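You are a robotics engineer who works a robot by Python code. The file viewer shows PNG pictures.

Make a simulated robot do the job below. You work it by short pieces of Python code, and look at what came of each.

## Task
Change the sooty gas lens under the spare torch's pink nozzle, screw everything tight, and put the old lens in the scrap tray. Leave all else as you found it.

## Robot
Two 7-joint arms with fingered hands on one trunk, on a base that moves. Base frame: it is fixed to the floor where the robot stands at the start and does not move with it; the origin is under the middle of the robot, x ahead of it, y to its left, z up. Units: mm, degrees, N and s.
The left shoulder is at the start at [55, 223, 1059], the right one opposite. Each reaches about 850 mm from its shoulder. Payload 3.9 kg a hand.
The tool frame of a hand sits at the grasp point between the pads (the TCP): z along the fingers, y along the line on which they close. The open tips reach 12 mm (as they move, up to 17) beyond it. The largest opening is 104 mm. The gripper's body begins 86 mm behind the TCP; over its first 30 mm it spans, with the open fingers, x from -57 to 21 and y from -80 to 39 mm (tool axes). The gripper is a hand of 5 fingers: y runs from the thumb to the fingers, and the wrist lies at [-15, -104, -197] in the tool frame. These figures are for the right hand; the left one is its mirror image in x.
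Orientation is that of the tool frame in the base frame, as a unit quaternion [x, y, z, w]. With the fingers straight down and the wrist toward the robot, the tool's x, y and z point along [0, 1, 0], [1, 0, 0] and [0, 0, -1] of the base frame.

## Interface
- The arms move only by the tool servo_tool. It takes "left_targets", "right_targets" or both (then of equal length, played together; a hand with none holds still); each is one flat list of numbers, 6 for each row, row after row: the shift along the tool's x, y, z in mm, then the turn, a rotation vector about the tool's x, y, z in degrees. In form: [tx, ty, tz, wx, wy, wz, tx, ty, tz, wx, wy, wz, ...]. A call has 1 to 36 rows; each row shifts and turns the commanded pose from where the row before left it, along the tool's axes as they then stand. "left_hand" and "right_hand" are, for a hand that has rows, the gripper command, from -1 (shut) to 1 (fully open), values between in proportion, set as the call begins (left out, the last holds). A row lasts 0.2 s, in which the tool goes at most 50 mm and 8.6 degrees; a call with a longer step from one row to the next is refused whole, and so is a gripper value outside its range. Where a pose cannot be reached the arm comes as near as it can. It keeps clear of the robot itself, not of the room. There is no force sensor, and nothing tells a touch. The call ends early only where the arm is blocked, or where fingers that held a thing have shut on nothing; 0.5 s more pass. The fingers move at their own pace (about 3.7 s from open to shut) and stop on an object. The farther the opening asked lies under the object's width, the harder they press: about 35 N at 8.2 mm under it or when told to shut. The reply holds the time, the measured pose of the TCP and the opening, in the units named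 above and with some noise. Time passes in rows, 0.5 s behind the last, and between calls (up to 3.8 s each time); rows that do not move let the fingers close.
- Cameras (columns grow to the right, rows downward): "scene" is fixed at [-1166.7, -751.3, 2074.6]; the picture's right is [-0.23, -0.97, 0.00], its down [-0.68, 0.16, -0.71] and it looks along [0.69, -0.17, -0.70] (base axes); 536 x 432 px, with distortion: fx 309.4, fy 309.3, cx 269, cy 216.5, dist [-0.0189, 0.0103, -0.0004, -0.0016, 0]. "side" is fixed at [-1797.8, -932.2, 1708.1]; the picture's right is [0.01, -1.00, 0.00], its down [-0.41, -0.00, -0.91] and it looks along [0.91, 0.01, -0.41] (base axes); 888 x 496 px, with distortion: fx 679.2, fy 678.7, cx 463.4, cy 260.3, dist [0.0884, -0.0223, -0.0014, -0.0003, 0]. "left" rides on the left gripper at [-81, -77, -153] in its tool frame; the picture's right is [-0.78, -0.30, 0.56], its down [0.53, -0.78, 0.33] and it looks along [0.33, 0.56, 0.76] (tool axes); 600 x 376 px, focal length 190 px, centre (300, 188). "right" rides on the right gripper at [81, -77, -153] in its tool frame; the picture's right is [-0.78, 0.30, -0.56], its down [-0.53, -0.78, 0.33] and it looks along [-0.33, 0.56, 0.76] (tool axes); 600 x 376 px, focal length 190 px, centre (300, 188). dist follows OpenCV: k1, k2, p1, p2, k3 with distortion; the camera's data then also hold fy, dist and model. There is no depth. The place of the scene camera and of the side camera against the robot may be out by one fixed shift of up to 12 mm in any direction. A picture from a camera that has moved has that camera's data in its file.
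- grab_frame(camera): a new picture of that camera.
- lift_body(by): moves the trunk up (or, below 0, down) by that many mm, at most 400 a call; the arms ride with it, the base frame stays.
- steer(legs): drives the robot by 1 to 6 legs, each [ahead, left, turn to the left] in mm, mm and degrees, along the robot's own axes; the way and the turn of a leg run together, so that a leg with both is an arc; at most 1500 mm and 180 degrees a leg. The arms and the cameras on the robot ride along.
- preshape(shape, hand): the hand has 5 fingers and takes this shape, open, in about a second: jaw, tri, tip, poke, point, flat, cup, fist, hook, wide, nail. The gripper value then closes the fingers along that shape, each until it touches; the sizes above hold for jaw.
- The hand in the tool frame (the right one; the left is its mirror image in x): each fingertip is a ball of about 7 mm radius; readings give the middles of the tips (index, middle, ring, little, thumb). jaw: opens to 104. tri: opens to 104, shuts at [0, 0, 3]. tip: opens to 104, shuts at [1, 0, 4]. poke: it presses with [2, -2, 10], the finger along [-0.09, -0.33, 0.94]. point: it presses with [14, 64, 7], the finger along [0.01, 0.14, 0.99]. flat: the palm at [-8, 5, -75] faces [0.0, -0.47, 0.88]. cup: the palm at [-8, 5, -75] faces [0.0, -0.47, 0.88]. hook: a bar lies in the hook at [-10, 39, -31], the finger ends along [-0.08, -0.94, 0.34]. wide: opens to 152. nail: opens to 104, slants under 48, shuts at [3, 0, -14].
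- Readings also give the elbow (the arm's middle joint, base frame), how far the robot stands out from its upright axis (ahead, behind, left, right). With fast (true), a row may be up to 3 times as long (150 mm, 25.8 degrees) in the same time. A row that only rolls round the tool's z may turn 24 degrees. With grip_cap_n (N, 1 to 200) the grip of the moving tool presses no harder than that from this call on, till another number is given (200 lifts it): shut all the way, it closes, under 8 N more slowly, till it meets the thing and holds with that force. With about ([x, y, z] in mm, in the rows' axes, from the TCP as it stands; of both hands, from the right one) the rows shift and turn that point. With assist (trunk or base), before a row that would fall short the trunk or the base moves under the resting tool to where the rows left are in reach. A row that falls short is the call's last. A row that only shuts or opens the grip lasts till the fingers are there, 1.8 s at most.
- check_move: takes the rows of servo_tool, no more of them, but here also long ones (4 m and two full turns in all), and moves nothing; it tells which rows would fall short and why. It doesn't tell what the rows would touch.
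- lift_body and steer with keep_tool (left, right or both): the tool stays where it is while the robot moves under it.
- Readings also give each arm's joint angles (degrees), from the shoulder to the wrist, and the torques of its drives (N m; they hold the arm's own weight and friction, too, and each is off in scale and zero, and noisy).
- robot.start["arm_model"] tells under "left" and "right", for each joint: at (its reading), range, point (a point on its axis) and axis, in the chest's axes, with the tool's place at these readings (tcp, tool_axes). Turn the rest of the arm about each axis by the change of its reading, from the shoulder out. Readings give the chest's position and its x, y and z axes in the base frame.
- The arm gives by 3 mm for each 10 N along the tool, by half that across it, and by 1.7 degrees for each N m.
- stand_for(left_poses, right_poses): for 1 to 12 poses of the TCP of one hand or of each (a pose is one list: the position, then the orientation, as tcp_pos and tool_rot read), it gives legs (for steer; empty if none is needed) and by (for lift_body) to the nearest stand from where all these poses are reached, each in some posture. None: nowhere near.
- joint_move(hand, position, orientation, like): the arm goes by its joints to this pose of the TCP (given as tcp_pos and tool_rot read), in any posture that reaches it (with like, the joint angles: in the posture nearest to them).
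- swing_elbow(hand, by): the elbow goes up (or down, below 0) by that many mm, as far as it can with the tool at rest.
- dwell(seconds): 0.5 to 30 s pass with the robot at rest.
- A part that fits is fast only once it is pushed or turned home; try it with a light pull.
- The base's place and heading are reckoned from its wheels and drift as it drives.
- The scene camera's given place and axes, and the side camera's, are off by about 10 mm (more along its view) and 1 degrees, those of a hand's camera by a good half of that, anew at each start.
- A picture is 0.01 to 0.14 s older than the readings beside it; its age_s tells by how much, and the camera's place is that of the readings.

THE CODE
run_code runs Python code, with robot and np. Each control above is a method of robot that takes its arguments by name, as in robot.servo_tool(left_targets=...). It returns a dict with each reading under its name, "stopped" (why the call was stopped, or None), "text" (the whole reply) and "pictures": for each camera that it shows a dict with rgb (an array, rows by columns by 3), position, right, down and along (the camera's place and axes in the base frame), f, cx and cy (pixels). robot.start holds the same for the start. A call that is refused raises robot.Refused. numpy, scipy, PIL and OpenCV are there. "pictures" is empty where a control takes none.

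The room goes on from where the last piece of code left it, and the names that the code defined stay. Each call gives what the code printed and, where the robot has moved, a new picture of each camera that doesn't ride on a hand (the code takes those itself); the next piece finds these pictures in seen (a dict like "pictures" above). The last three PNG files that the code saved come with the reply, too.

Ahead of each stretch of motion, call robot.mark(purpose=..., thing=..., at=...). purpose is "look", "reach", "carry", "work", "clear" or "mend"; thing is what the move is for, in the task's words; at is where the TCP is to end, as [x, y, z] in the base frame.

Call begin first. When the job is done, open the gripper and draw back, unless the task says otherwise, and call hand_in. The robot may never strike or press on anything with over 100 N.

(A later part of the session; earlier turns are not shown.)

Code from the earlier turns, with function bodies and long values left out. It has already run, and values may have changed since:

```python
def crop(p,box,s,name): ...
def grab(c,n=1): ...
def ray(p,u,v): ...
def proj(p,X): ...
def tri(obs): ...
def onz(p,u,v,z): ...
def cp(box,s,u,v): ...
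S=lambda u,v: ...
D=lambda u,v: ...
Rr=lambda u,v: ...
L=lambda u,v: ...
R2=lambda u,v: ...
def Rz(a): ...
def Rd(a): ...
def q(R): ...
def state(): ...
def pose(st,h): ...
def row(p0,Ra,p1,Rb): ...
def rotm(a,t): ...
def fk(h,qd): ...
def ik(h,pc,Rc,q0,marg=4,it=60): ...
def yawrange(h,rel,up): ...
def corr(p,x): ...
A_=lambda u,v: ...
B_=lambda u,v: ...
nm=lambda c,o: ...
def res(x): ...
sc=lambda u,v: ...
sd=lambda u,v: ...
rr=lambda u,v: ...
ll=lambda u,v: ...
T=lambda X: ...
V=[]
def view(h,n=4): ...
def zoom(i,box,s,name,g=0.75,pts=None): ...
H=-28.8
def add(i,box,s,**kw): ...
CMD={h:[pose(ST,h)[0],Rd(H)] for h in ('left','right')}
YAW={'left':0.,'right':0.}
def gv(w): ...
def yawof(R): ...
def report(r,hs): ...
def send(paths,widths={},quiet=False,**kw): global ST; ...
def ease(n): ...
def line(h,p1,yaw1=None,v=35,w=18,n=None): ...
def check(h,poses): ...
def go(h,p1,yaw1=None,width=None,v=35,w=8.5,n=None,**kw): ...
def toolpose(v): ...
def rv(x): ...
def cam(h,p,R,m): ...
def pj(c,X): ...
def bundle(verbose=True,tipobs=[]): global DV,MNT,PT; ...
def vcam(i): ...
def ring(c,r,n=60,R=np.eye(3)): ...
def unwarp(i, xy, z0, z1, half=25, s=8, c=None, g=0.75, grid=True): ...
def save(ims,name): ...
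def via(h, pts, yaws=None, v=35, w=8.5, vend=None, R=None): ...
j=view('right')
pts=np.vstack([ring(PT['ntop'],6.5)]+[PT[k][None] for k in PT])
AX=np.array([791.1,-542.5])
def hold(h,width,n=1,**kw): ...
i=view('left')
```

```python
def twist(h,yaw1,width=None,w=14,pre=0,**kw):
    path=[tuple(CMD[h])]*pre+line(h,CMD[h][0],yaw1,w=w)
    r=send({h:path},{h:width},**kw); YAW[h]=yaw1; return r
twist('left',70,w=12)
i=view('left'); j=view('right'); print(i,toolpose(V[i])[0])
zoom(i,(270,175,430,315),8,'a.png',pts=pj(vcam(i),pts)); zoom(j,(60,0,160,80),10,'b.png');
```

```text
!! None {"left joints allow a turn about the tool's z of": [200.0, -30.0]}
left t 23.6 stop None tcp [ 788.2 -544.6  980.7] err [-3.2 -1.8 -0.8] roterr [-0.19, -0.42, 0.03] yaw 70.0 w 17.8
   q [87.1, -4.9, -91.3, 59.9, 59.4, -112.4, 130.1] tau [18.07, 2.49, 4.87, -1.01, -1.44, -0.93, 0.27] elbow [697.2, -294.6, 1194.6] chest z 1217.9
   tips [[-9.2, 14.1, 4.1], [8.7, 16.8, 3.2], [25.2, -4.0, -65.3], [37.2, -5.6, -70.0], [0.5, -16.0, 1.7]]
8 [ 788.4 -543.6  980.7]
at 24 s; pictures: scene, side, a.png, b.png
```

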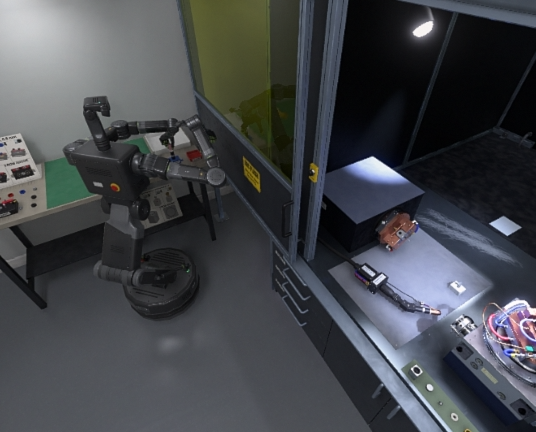

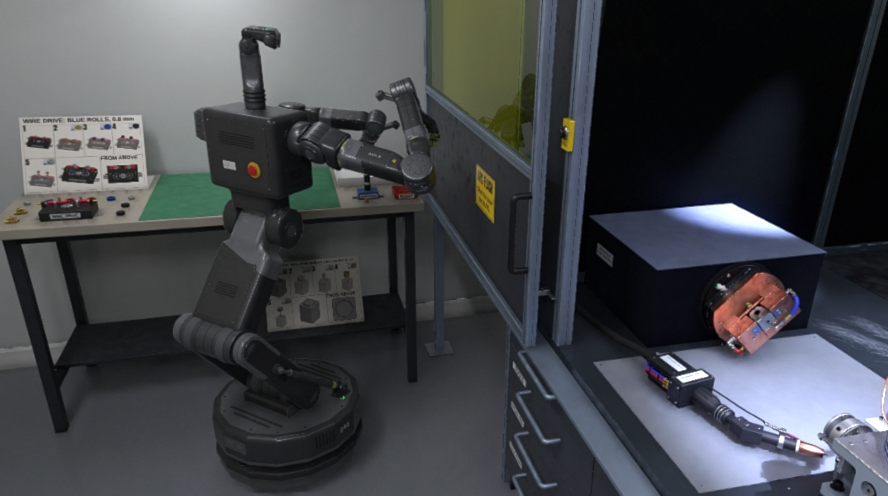

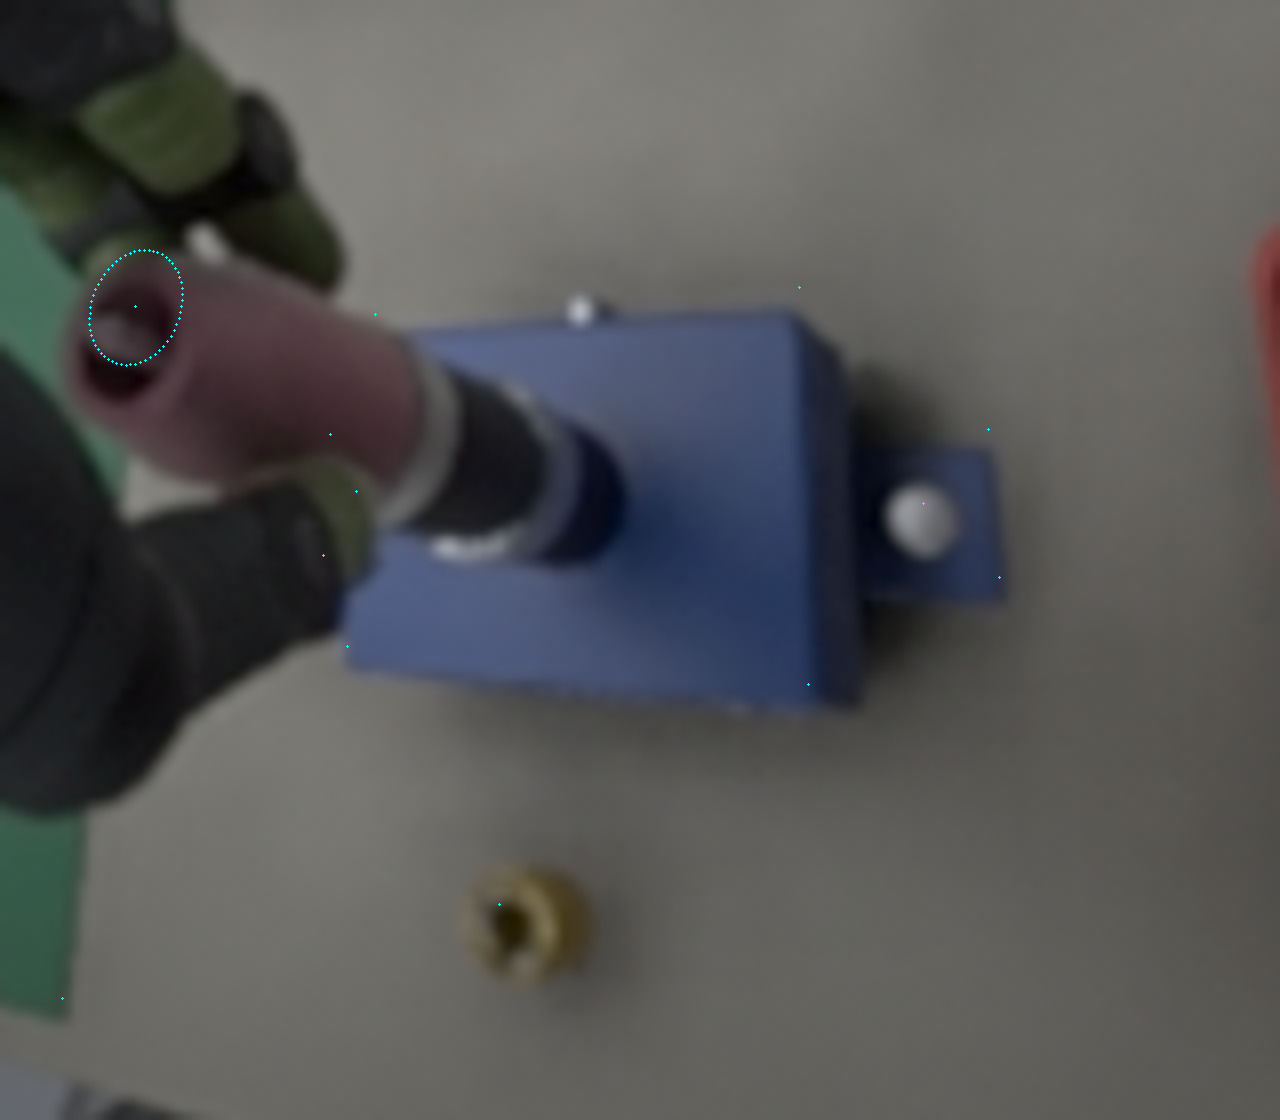

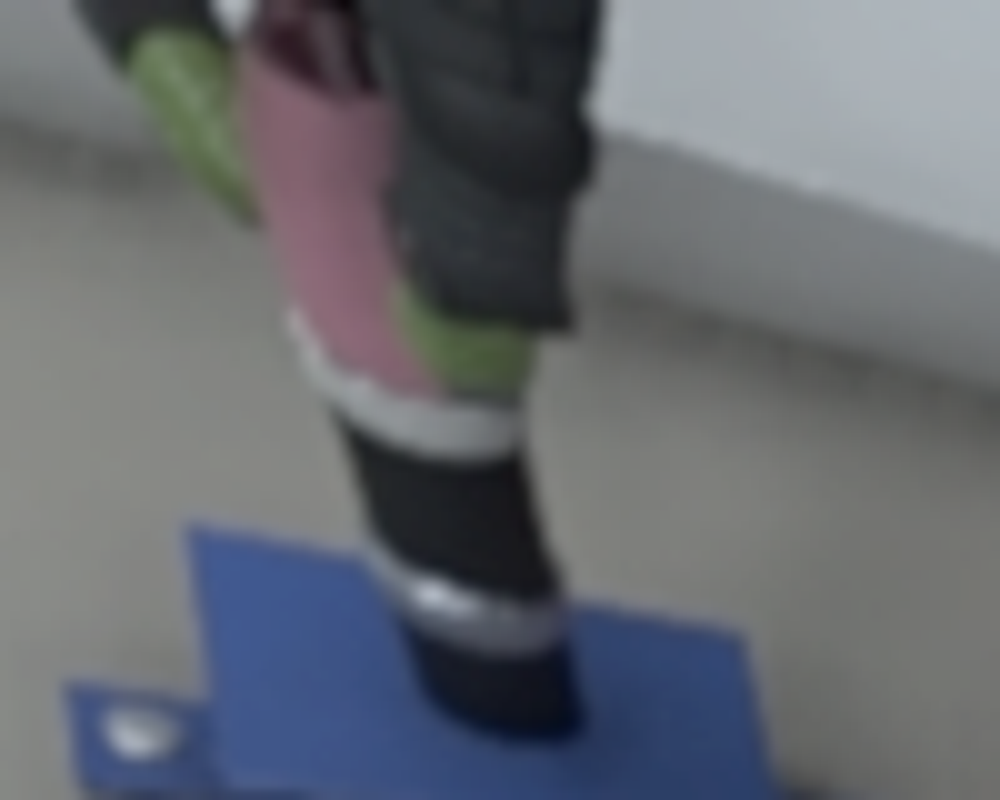

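```python
add(7,(270,175),10,scrL=(1144,566),eLB=(1257,654),eLF=(1207,467),bBR=(471,877),lens=(746,156),bBL=(1046,816),bFL=(955,333),ntop=(165,421))
add(8,(270,175),8,scrR=(922,520),eRB=(993,448),eRF=(1005,601),bBR=(794,309),bFR=(806,712),bFL=(346,668),mat=(69,1021),lens=(507,928))
bundle()
for i in (5,7,8):
    p,R=toolpose(V[i]); p=p+DV[i][:3]; print(i,p,R.T@(np.r_[PT['ntop'][:2],977]-p))
pts=np.vstack([ring(PT['ntop'],6.5)]+[PT[k][None] for k in PT])
save([zoom(i,(270,195,340,255),11,None,pts=pj(vcam(i),pts)) for i in (7,8)],'a.png')
save([zoom(i,(75,0,130,55),14,None) for i in (4,9)],'b.png')
```

```text
cost 31.530327333457823 n 216 max 2.785526992468509
left [0.79, 2.68, -2.08, -0.21, 0.51, -0.52] [1.05, 1.32, 3.36, 0.18, 0.15, 0.29]
right [0.45, -0.5, 2.25, 0.2, 0.26, 0.17] [2.43, 2.45, 3.38, 0.25, 0.26, 0.28]
0 [-0.41, 0.11, -0.3, 0.01, 0.03, 0.02]
1 [-0.01, 0.02, -0.06, 0.01, 0.0, -0.0]
2 [-0.34, 0.26, -0.18, -0.0, 0.02, -0.03]
3 [-0.26, 0.04, 0.12, -0.02, 0.01, 0.04]
5 [0.27, -0.32, -0.03, 0.0, -0.01, 0.02]
7 [0.16, -0.38, 0.19, -0.01, 0.01, 0.01]
8 [0.84, 0.21, 0.24, 0.02, 0.01, -0.06]
bBL [ 808.5 -498.   891.3] [0.8 0.6 4.1]
bBR [ 828.7 -573.3  891.4] [0.7 0.6 4. ]
bFL [ 750.4 -511.9  891.4] [0.6 0.5 4. ]
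bFR [ 770.1 -587.9  891.3] [0.6 0.6 4. ]
eLB [ 785.1 -479.9  865.9] [0.7 0.6 4.2]
eLF [ 761.8 -486.4  865.9] [0.7 0.5 4.2]
eRB [ 817.  -599.9  865.9] [0.8 0.6 4.2]
eRF [ 794.5 -605.8  865.8] [0.7 0.6 4.2]
lens [ 721.4 -547.6  882.3] [0.6 0.5 4. ]
mat [ 662.8 -456.4  864.6] [1.  0.8 4.1]
ntop [ 789.6 -542.9 1009.3] [0.7 0.5 3.6]
scrL [ 775.8 -492.4  870.4] [0.7 0.5 4.2]
scrR [ 802.7 -593.3  870.4] [0.8 0.6 4.2]
tab [ 734.8 -767.6  865.3] [1.3 1.4 4.3]
5 [ 791.2 -542.1  980.7] [-0.2  1.8  3.7]
7 [ 790.8 -542.3  981.1] [-0.1  1.3  4.1]
8 [ 789.2 -543.4  980.9] [0.1 0.6 3.9]
at 24 s; pictures: a.png, b.png
```

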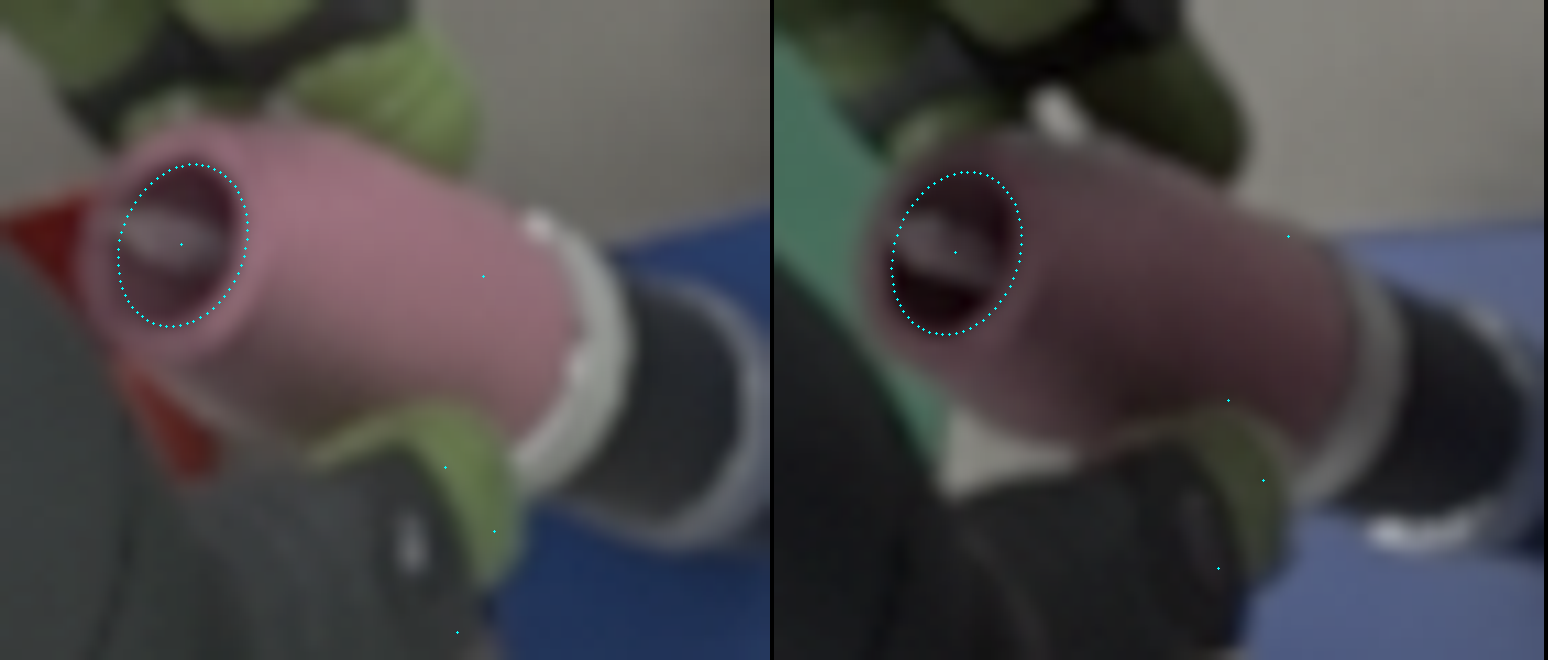

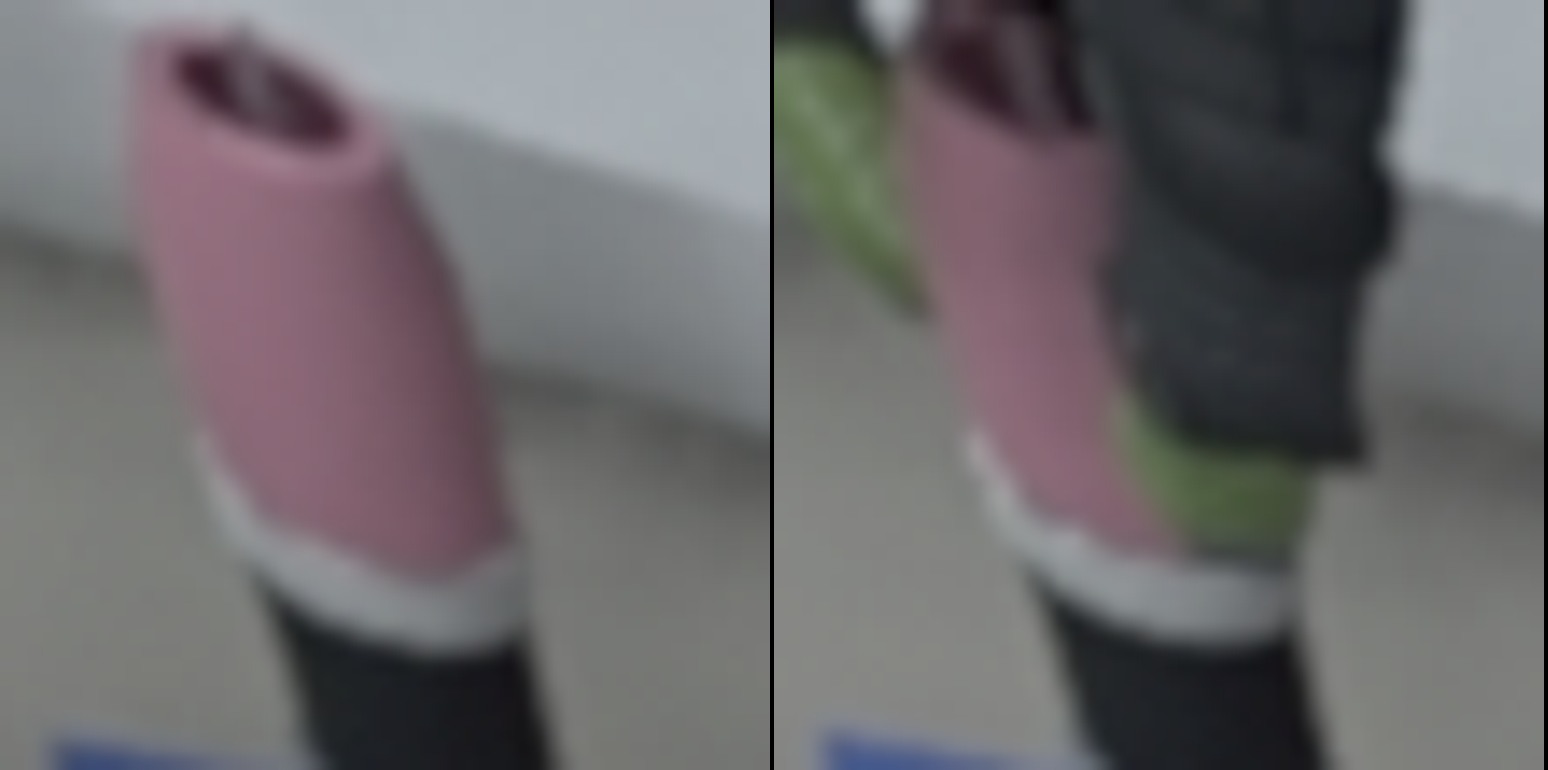

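```python
AX=np.array([789.6,-542.9])
CMD['left'][0]=CMD['left'][0]+[-0.6,0.3,-0.7]
go('left',[*AX,983.8],n=2)
i=view('left'); j=view('right'); print(i,toolpose(V[i])[0])
save([zoom(i_,(270,195,360,265),9,None) for i_ in (8,i)],'a.png')
save([zoom(i_,(75,0,130,55),14,None) for i_ in (9,j)],'b.png')
```

```text
!! None {"left joints allow a turn about the tool's z of": [200.0, -30.0]}
left t 24.1 stop None tcp [ 788.  -544.6  981.2] err [-1.6 -1.7 -2.6] roterr [-0.09, -0.21, 0.13] yaw 70.1 w 17.8
   q [87.1, -5.0, -91.2, 59.8, 59.5, -112.6, 130.1] tau [20.65, 1.57, 5.84, -0.47, -1.61, -1.21, 0.31] elbow [701.4, -295.9, 1195.7] chest z 1216.0
   tips [[-9.2, 14.1, 4.1], [8.7, 16.8, 3.2], [25.2, -4.0, -65.3], [37.2, -5.6, -70.0], [0.5, -16.0, 1.7]]
10 [ 788.6 -544.   981.8]
at 24 s; pictures: scene, side, a.png, b.png
```

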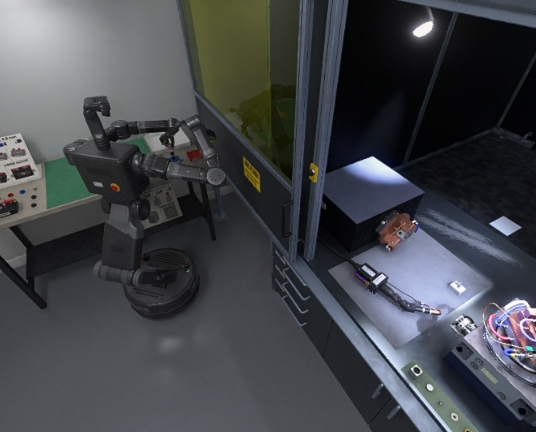

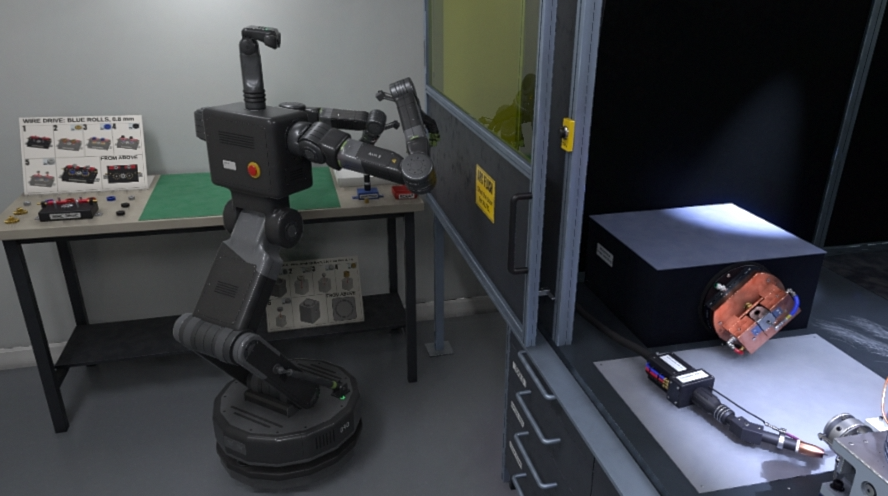

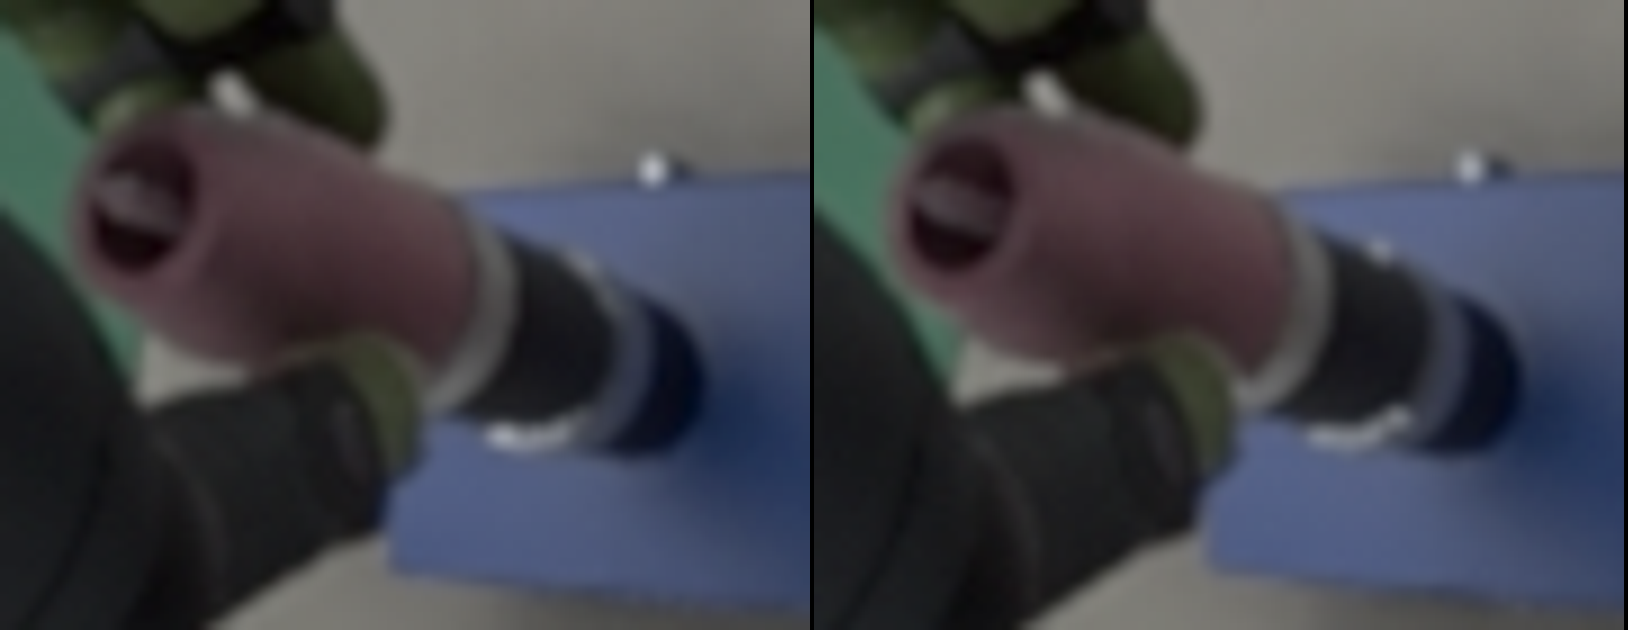

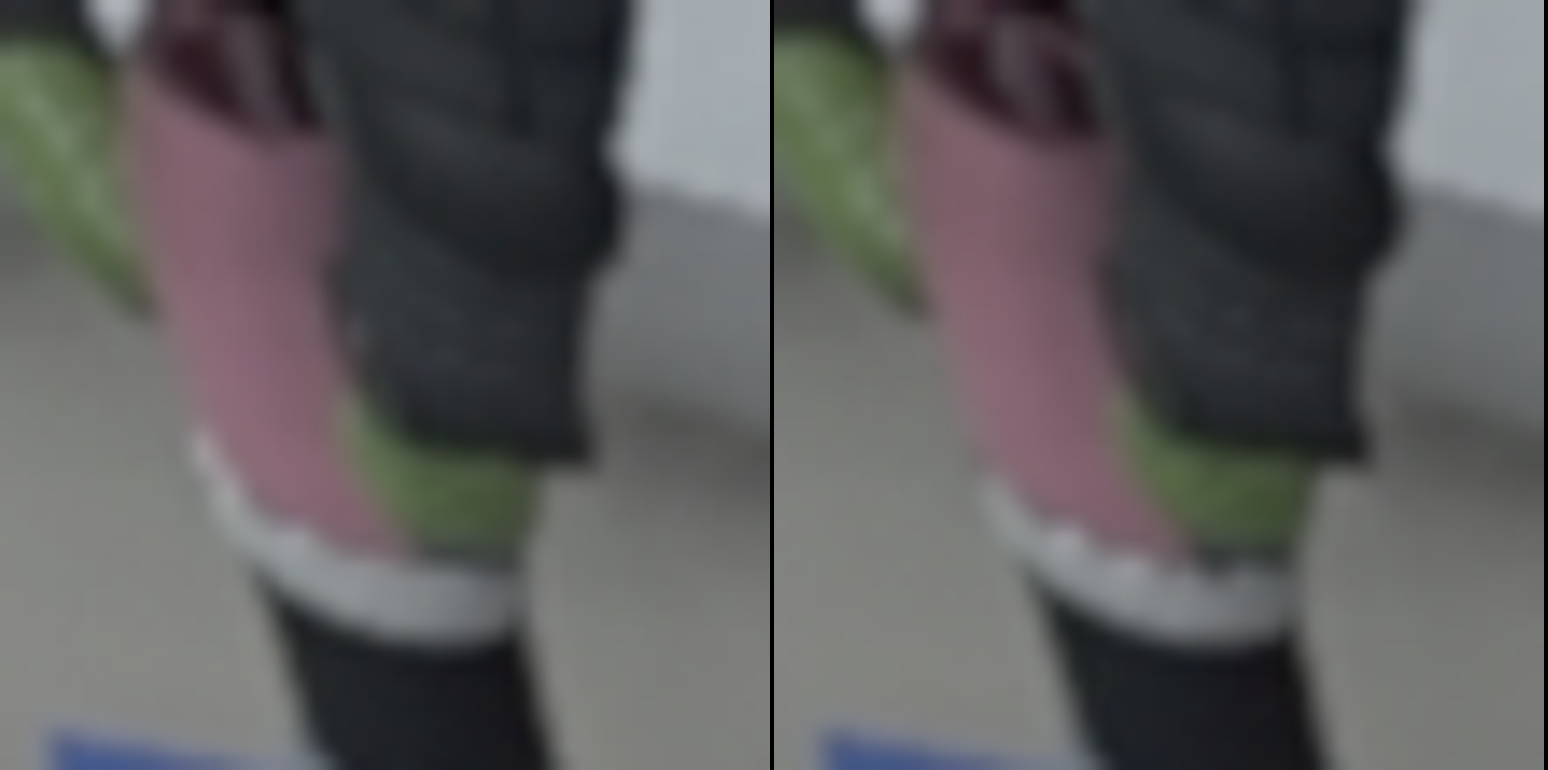

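```python
def twist(h,yaw1,width=None,w=14,pre=0,d0=(0,0,0),d1=(0,0,0),**kw):
    # pure roll; small shifts ride on the slow first and last rows
    p0=CMD[h][0]; ln=line(h,p0,yaw1,w=w); path=[tuple(CMD[h])]*pre+[(p0+d0,R) for p,R in ln]
    path[-1]=(p0+d0+d1,path[-1][1])
    r=send({h:path},{h:width},**kw); YAW[h]=yaw1; return r
twist('left',-120,width=36,w=22,pre=1,d0=(0,0,-1))
a=view('left')
twist('left',70,width=0,w=15,pre=1,d1=(0,0,3))
i=view('left'); j=view('right'); print(a,toolpose(V[a])[0],i,toolpose(V[i])[0])
save([zoom(i_,(270,195,340,255),8,None) for i_ in (5,a,i)],'a.png')
save([zoom(i_,(75,0,130,55),14,None) for i_ in (11,j)],'b.png')
```

```text
!! None {"left joints allow a turn about the tool's z of": [10.0, -220.0]}
left t 28.0 stop None tcp [ 787.4 -543.1  983.1] err [-2.2 -0.2  0.3] roterr [-0.2, 0.11, -0.02] yaw -120.0 w 36.4
   q [83.6, 6.6, -79.0, 41.9, 114.8, -88.3, -85.8] tau [19.83, -1.66, 6.0, 1.09, 0.71, 0.16, 0.2] elbow [731.3, -237.7, 1177.2] chest z 1216.8
   tips [[-7.8, 25.5, 3.4], [9.3, 25.5, 3.7], [25.2, -6.6, -55.5], [37.3, -7.1, -61.5], [0.3, -25.5, 2.9]]
!! None {"left joints allow a turn about the tool's z of": [200.0, -30.0]}
left t 32.5 stop None tcp [ 789.2 -543.4  984. ] err [-0.4 -0.5 -1.8] roterr [0.21, -0.09, 0.28] yaw 70.3 w 14.5
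   q [88.8, -5.1, -94.3, 59.5, 63.1, -111.1, 130.8] tau [18.71, -0.99, 6.12, -0.33, -0.51, -1.26, 0.13] elbow [700.4, -294.6, 1206.4] chest z 1220.1
   tips [[-9.1, 14.5, 4.4], [8.3, 15.1, 3.6], [24.0, -3.5, -66.0], [36.9, -5.8, -71.3], [-1.0, -16.8, 2.6]]
12 [ 787.6 -542.4  983.6] 13 [ 789.3 -542.5  983.9]
at 32 s; pictures: scene, side, a.png, b.png
```

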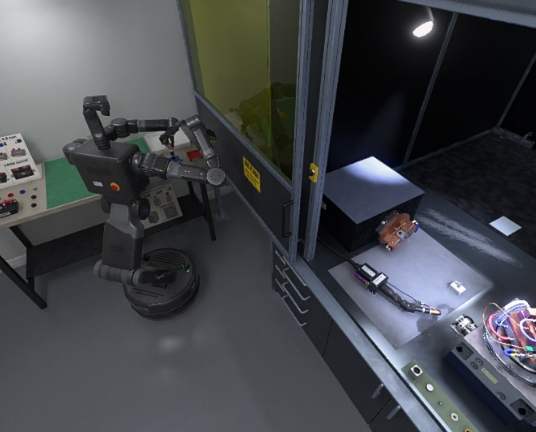

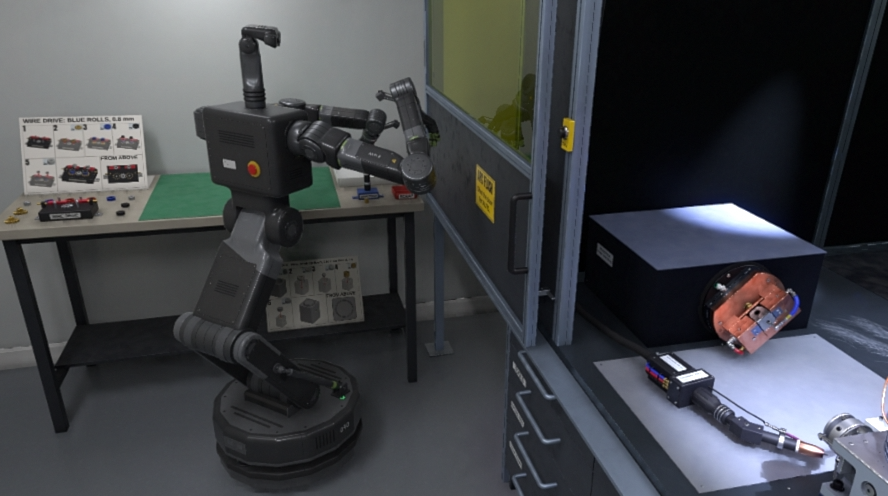

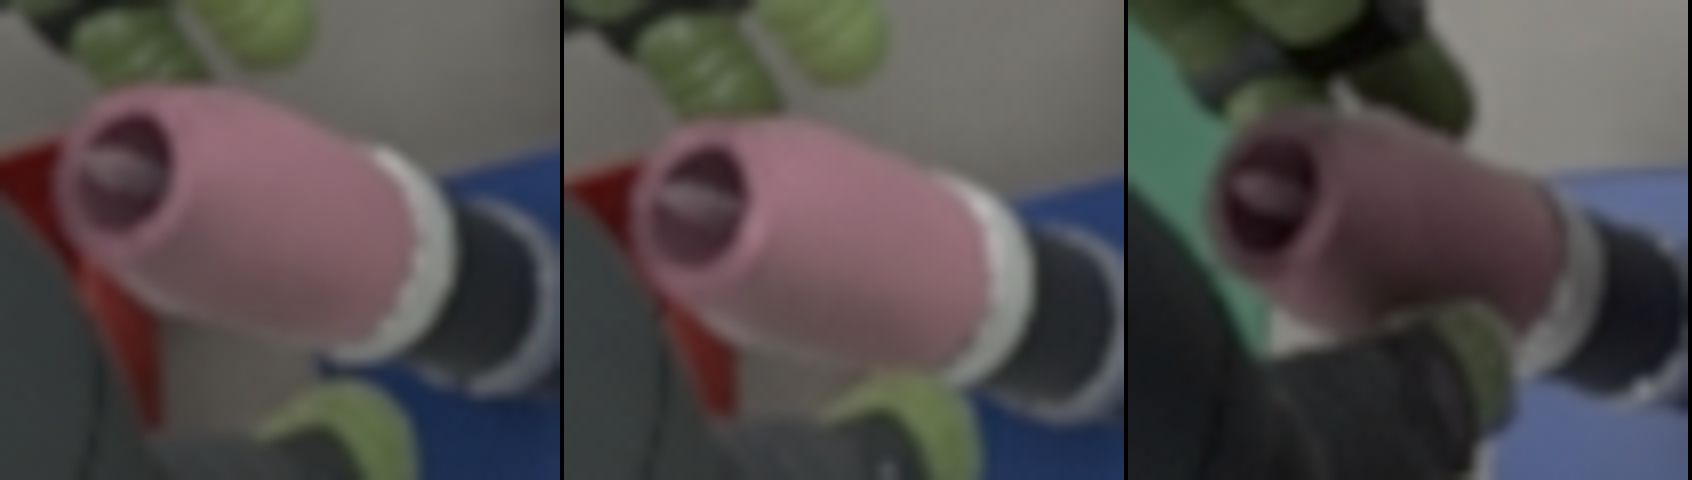

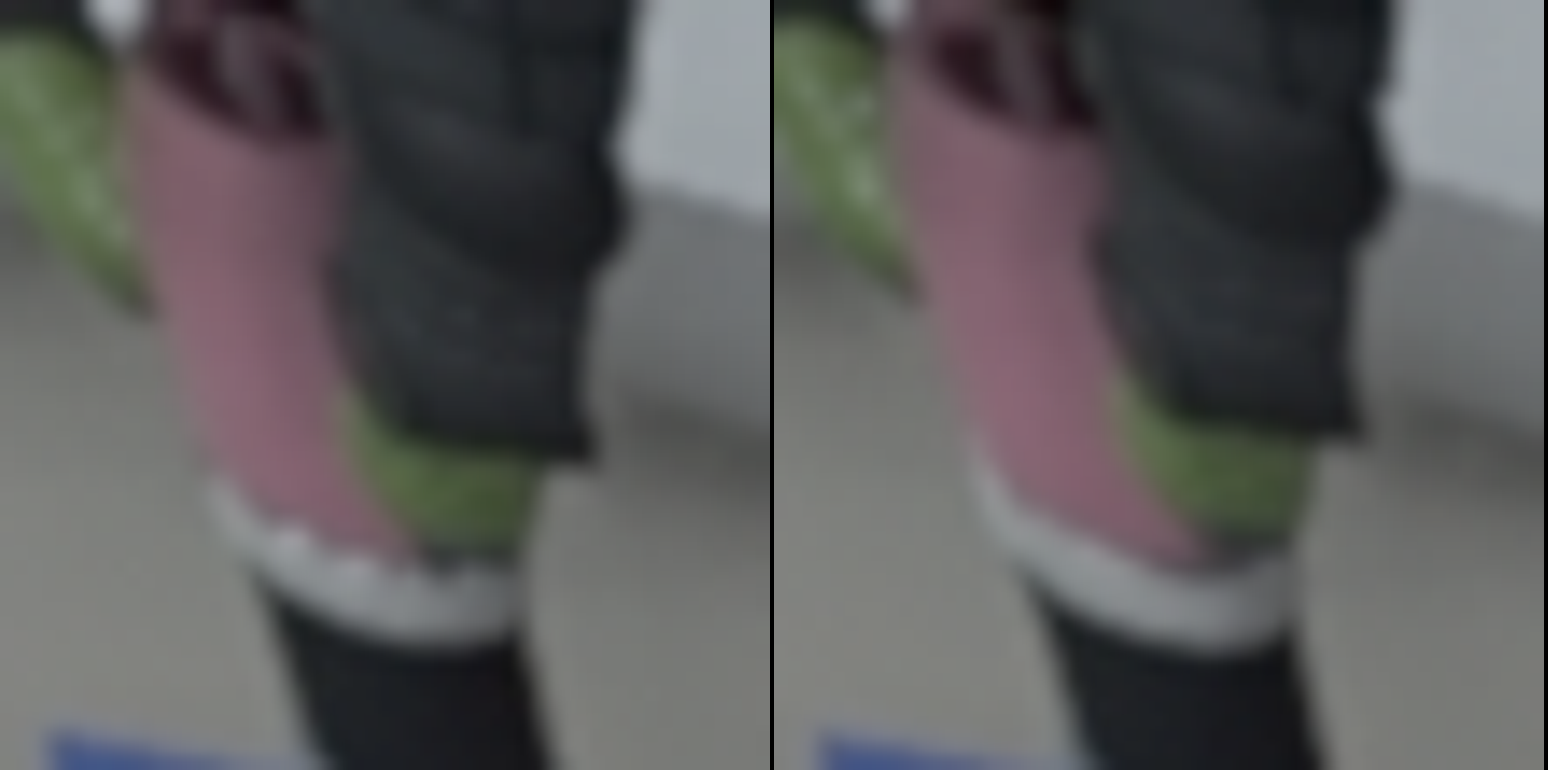

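```python
twist('left',-120,width=36,w=20,pre=1,d0=(0.5,0,-2.5))
a=view('left')
twist('left',70,width=0,w=15,pre=1,d1=(0,0,3.5))
i=view('left'); j=view('right'); print(a,toolpose(V[a])[0],i,toolpose(V[i])[0])
save([zoom(i_,(270,195,340,255),8,None) for i_ in (12,a,i)],'a.png')
save([zoom(i_,(75,0,130,55),10,None) for i_ in (4,14,j)],'b.png')
```

```text
!! None {"left joints allow a turn about the tool's z of": [10.0, -220.0]}
left t 36.7 stop None tcp [ 789.1 -543.2  985.3] err [-1.  -0.3  2. ] roterr [0.06, 0.1, -0.12] yaw -120.1 w 34.5
   q [84.4, 6.3, -81.6, 40.7, 117.2, -87.8, -86.8] tau [19.98, -1.61, 5.32, 0.69, 0.69, 0.15, 0.15] elbow [731.6, -238.1, 1184.9] chest z 1218.1
   tips [[-8.8, 25.5, 4.2], [8.6, 24.9, 4.0], [25.1, -6.4, -55.2], [36.0, -8.8, -61.3], [0.7, -26.9, 3.1]]
!! None {"left joints allow a turn about the tool's z of": [200.0, -30.0]}
left t 41.1 stop None tcp [ 789.2 -543.3  985.2] err [-0.9 -0.4 -1.6] roterr [0.2, 0.16, 0.13] yaw 70.1 w 13.6
   q [89.9, -5.2, -96.3, 59.2, 65.6, -109.9, 131.0] tau [20.57, -0.86, 6.12, -1.35, -1.4, -0.32, 0.38] elbow [698.0, -297.6, 1210.5] chest z 1219.4
   tips [[-9.8, 14.4, 3.9], [7.2, 14.0, 4.1], [25.0, -4.2, -67.0], [36.2, -6.0, -71.6], [-1.5, -17.9, 3.7]]
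15 [ 790.  -542.7  985. ] 16 [ 789.4 -542.   985. ]
at 41 s; pictures: scene, side, a.png, b.png
```

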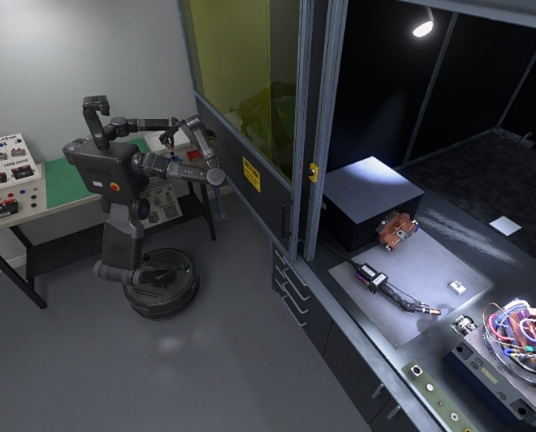

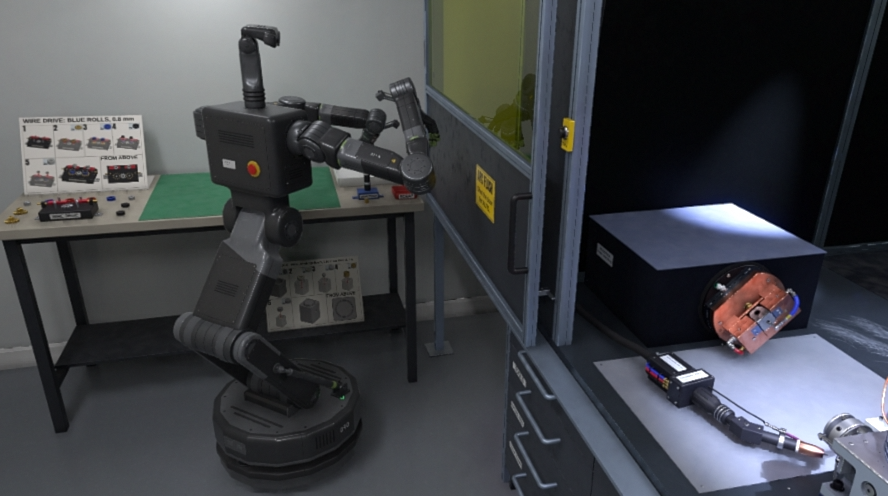

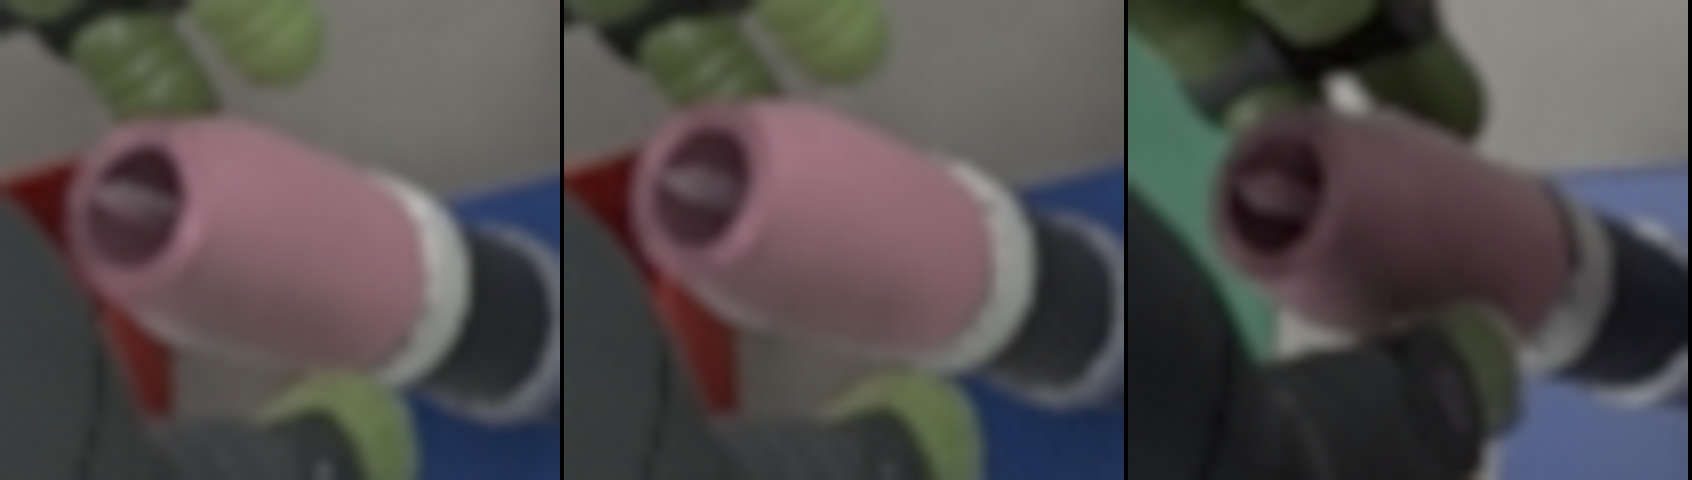

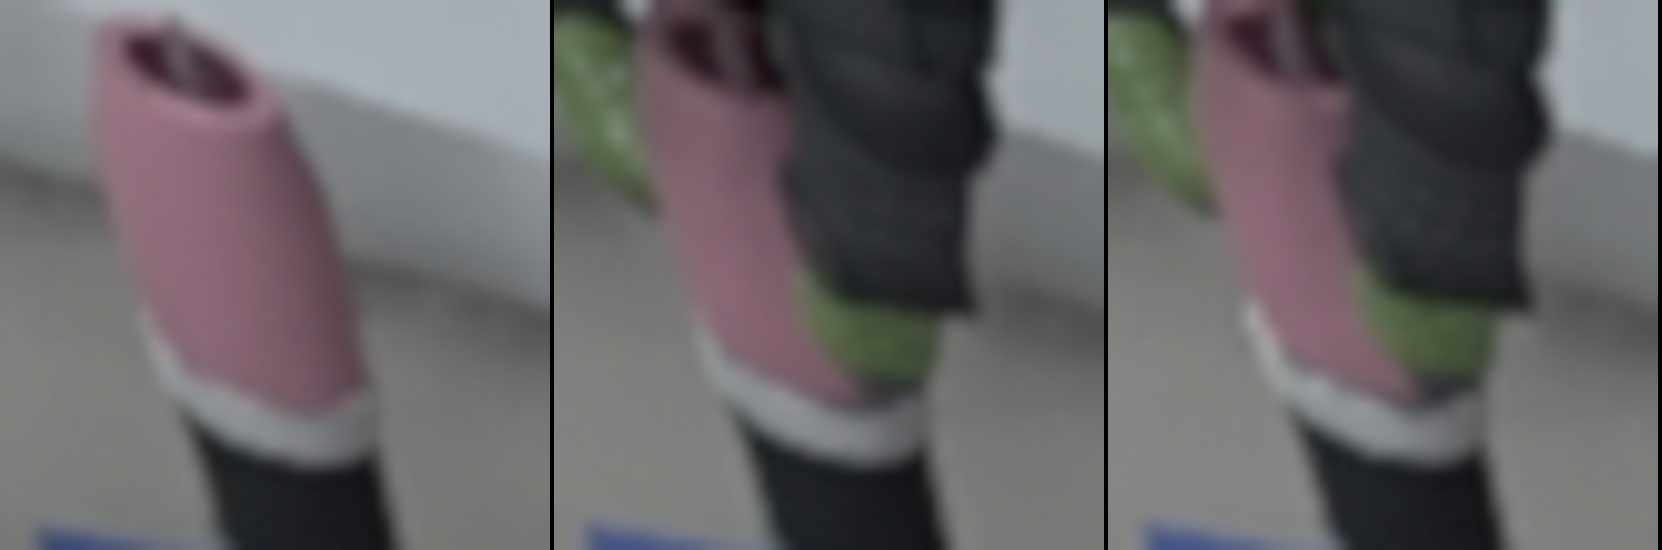

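```python
twist('left',-120,width=36,w=20,pre=1,d0=(0,0,-3.5))
a=view('left')
twist('left',70,width=0,w=15,pre=1,d1=(0,0,4))
i=view('left'); j=view('right'); print(a,toolpose(V[a])[0],i,toolpose(V[i])[0])
save([zoom(i_,(270,195,340,255),8,None) for i_ in (15,a,i)],'a.png')
save([zoom(i_,(75,0,130,55),10,None) for i_ in (14,17,j)],'b.png')
```

```text
!! None {"left joints allow a turn about the tool's z of": [10.0, -220.0]}
left t 45.1 stop None tcp [ 787.7 -544.9  984.2] err [-2.4 -2.   0.9] roterr [-0.14, 0.21, -0.28] yaw -120.3 w 36.9
   q [84.8, 6.2, -82.9, 40.9, 118.5, -87.3, -87.1] tau [19.96, -1.66, 5.36, 0.67, 0.73, 0.06, 0.2] elbow [729.8, -239.4, 1187.3] chest z 1218.1
   tips [[-9.3, 25.2, 3.7], [7.5, 24.7, 3.9], [25.5, -6.7, -54.9], [36.8, -8.2, -62.3], [-0.2, -26.2, 3.1]]
!! None {"left joints allow a turn about the tool's z of": [200.0, -30.0]}
left t 49.9 stop None tcp [ 788.3 -543.4  985.4] err [-1.8 -0.5 -1.9] roterr [0.25, 0.27, -0.13] yaw 69.9 w 14.6
   q [91.2, -5.1, -97.3, 59.7, 67.2, -109.5, 131.2] tau [22.21, 0.7, 6.79, -0.85, -1.71, -0.72, 0.22] elbow [699.5, -298.0, 1216.4] chest z 1216.6
   tips [[-7.6, 14.3, 3.8], [8.8, 13.8, 4.3], [24.6, -3.5, -65.1], [36.6, -4.3, -70.3], [-1.9, -16.6, 2.9]]
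18 [ 787.9 -544.   984. ] 19 [ 788.4 -542.8  985.9]
at 50 s; pictures: scene, side, a.png, b.png
```

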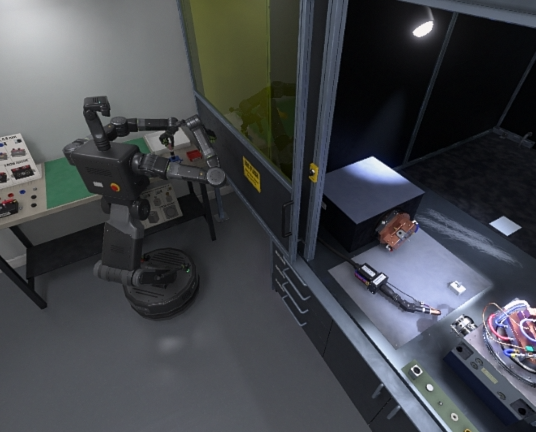

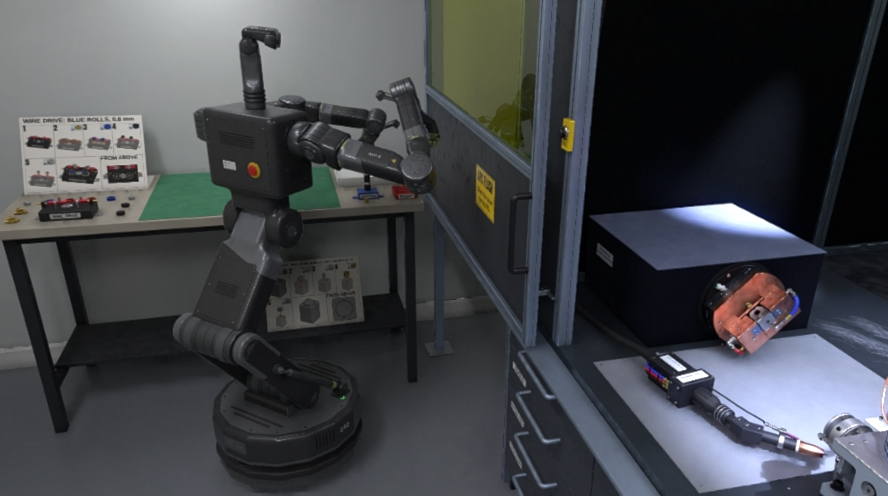

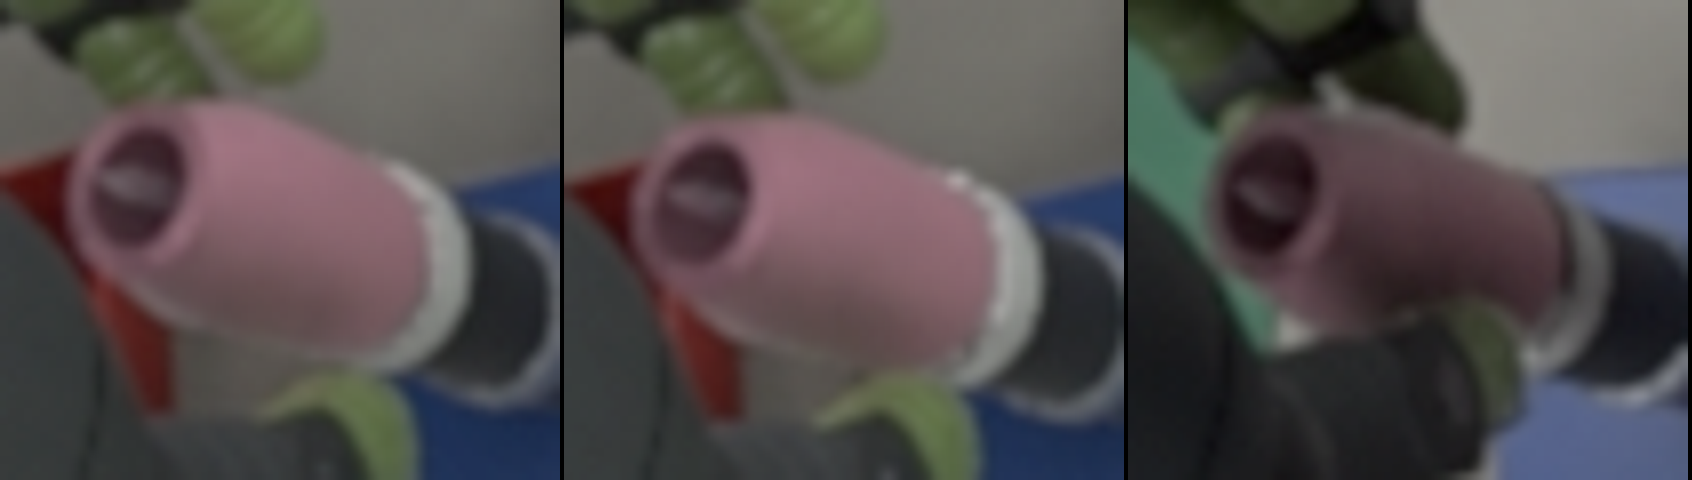

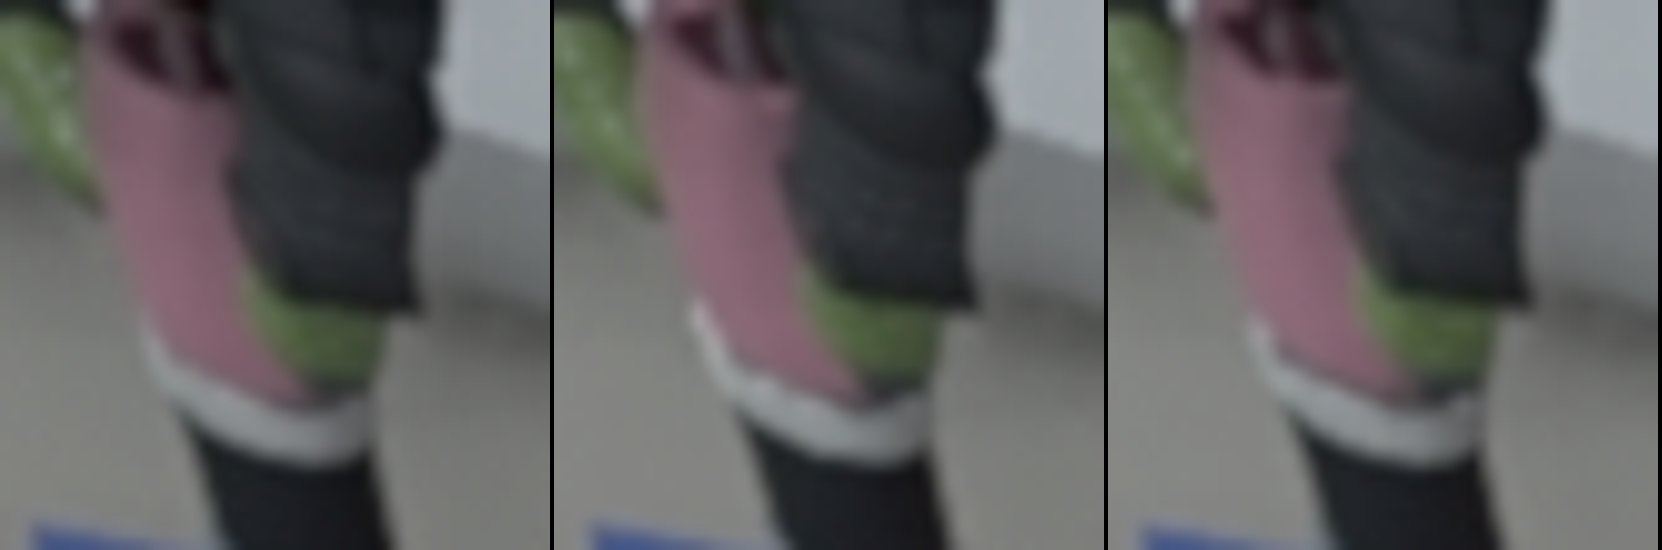

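```python
twist('left',-120,width=36,w=20,pre=1,d0=(0.8,0.4,-3.5))
a=view('left')
twist('left',70,width=0,w=15,pre=1,d1=(0,0,4))
i=view('left'); j=view('right'); print(a,toolpose(V[a])[0],i,toolpose(V[i])[0])
save([zoom(i_,(270,195,340,255),8,None) for i_ in (18,a,i)],'a.png')
save([zoom(i_,(75,0,130,55),10,None) for i_ in (17,20,j)],'b.png')
```

```text
!! None {"left joints allow a turn about the tool's z of": [10.0, -220.0]}
left t 54.0 stop None tcp [ 789.7 -541.1  984.8] err [-1.2  1.4  1. ] roterr [-0.04, 0.16, -0.02] yaw -120.0 w 36.3
   q [84.1, 6.4, -80.9, 41.1, 116.4, -87.9, -86.5] tau [19.96, -1.56, 5.09, 0.77, 0.66, -0.06, 0.12] elbow [733.8, -239.0, 1185.6] chest z 1218.6
   tips [[-8.1, 25.2, 4.5], [9.0, 25.1, 3.9], [24.9, -6.6, -55.1], [35.6, -7.5, -61.7], [-0.2, -25.9, 3.2]]
!! None {"left joints allow a turn about the tool's z of": [200.0, -30.0]}
left t 58.4 stop None tcp [ 789.7 -543.7  985.9] err [-1.2 -1.2 -1.9] roterr [0.4, 0.32, 0.03] yaw 70.0 w 15.5
   q [91.5, -5.4, -98.4, 59.0, 68.2, -108.8, 131.1] tau [19.91, 1.49, 5.78, -1.52, -1.58, -1.29, 0.32] elbow [697.8, -294.3, 1220.9] chest z 1218.1
   tips [[-7.5, 13.7, 4.4], [8.8, 14.7, 4.0], [25.6, -3.7, -65.5], [37.2, -4.9, -70.5], [-1.0, -17.6, 3.4]]
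21 [ 789.3 -541.   984.9] 22 [ 790.  -543.3  986.1]
at 58 s; pictures: scene, side, a.png, b.png
```

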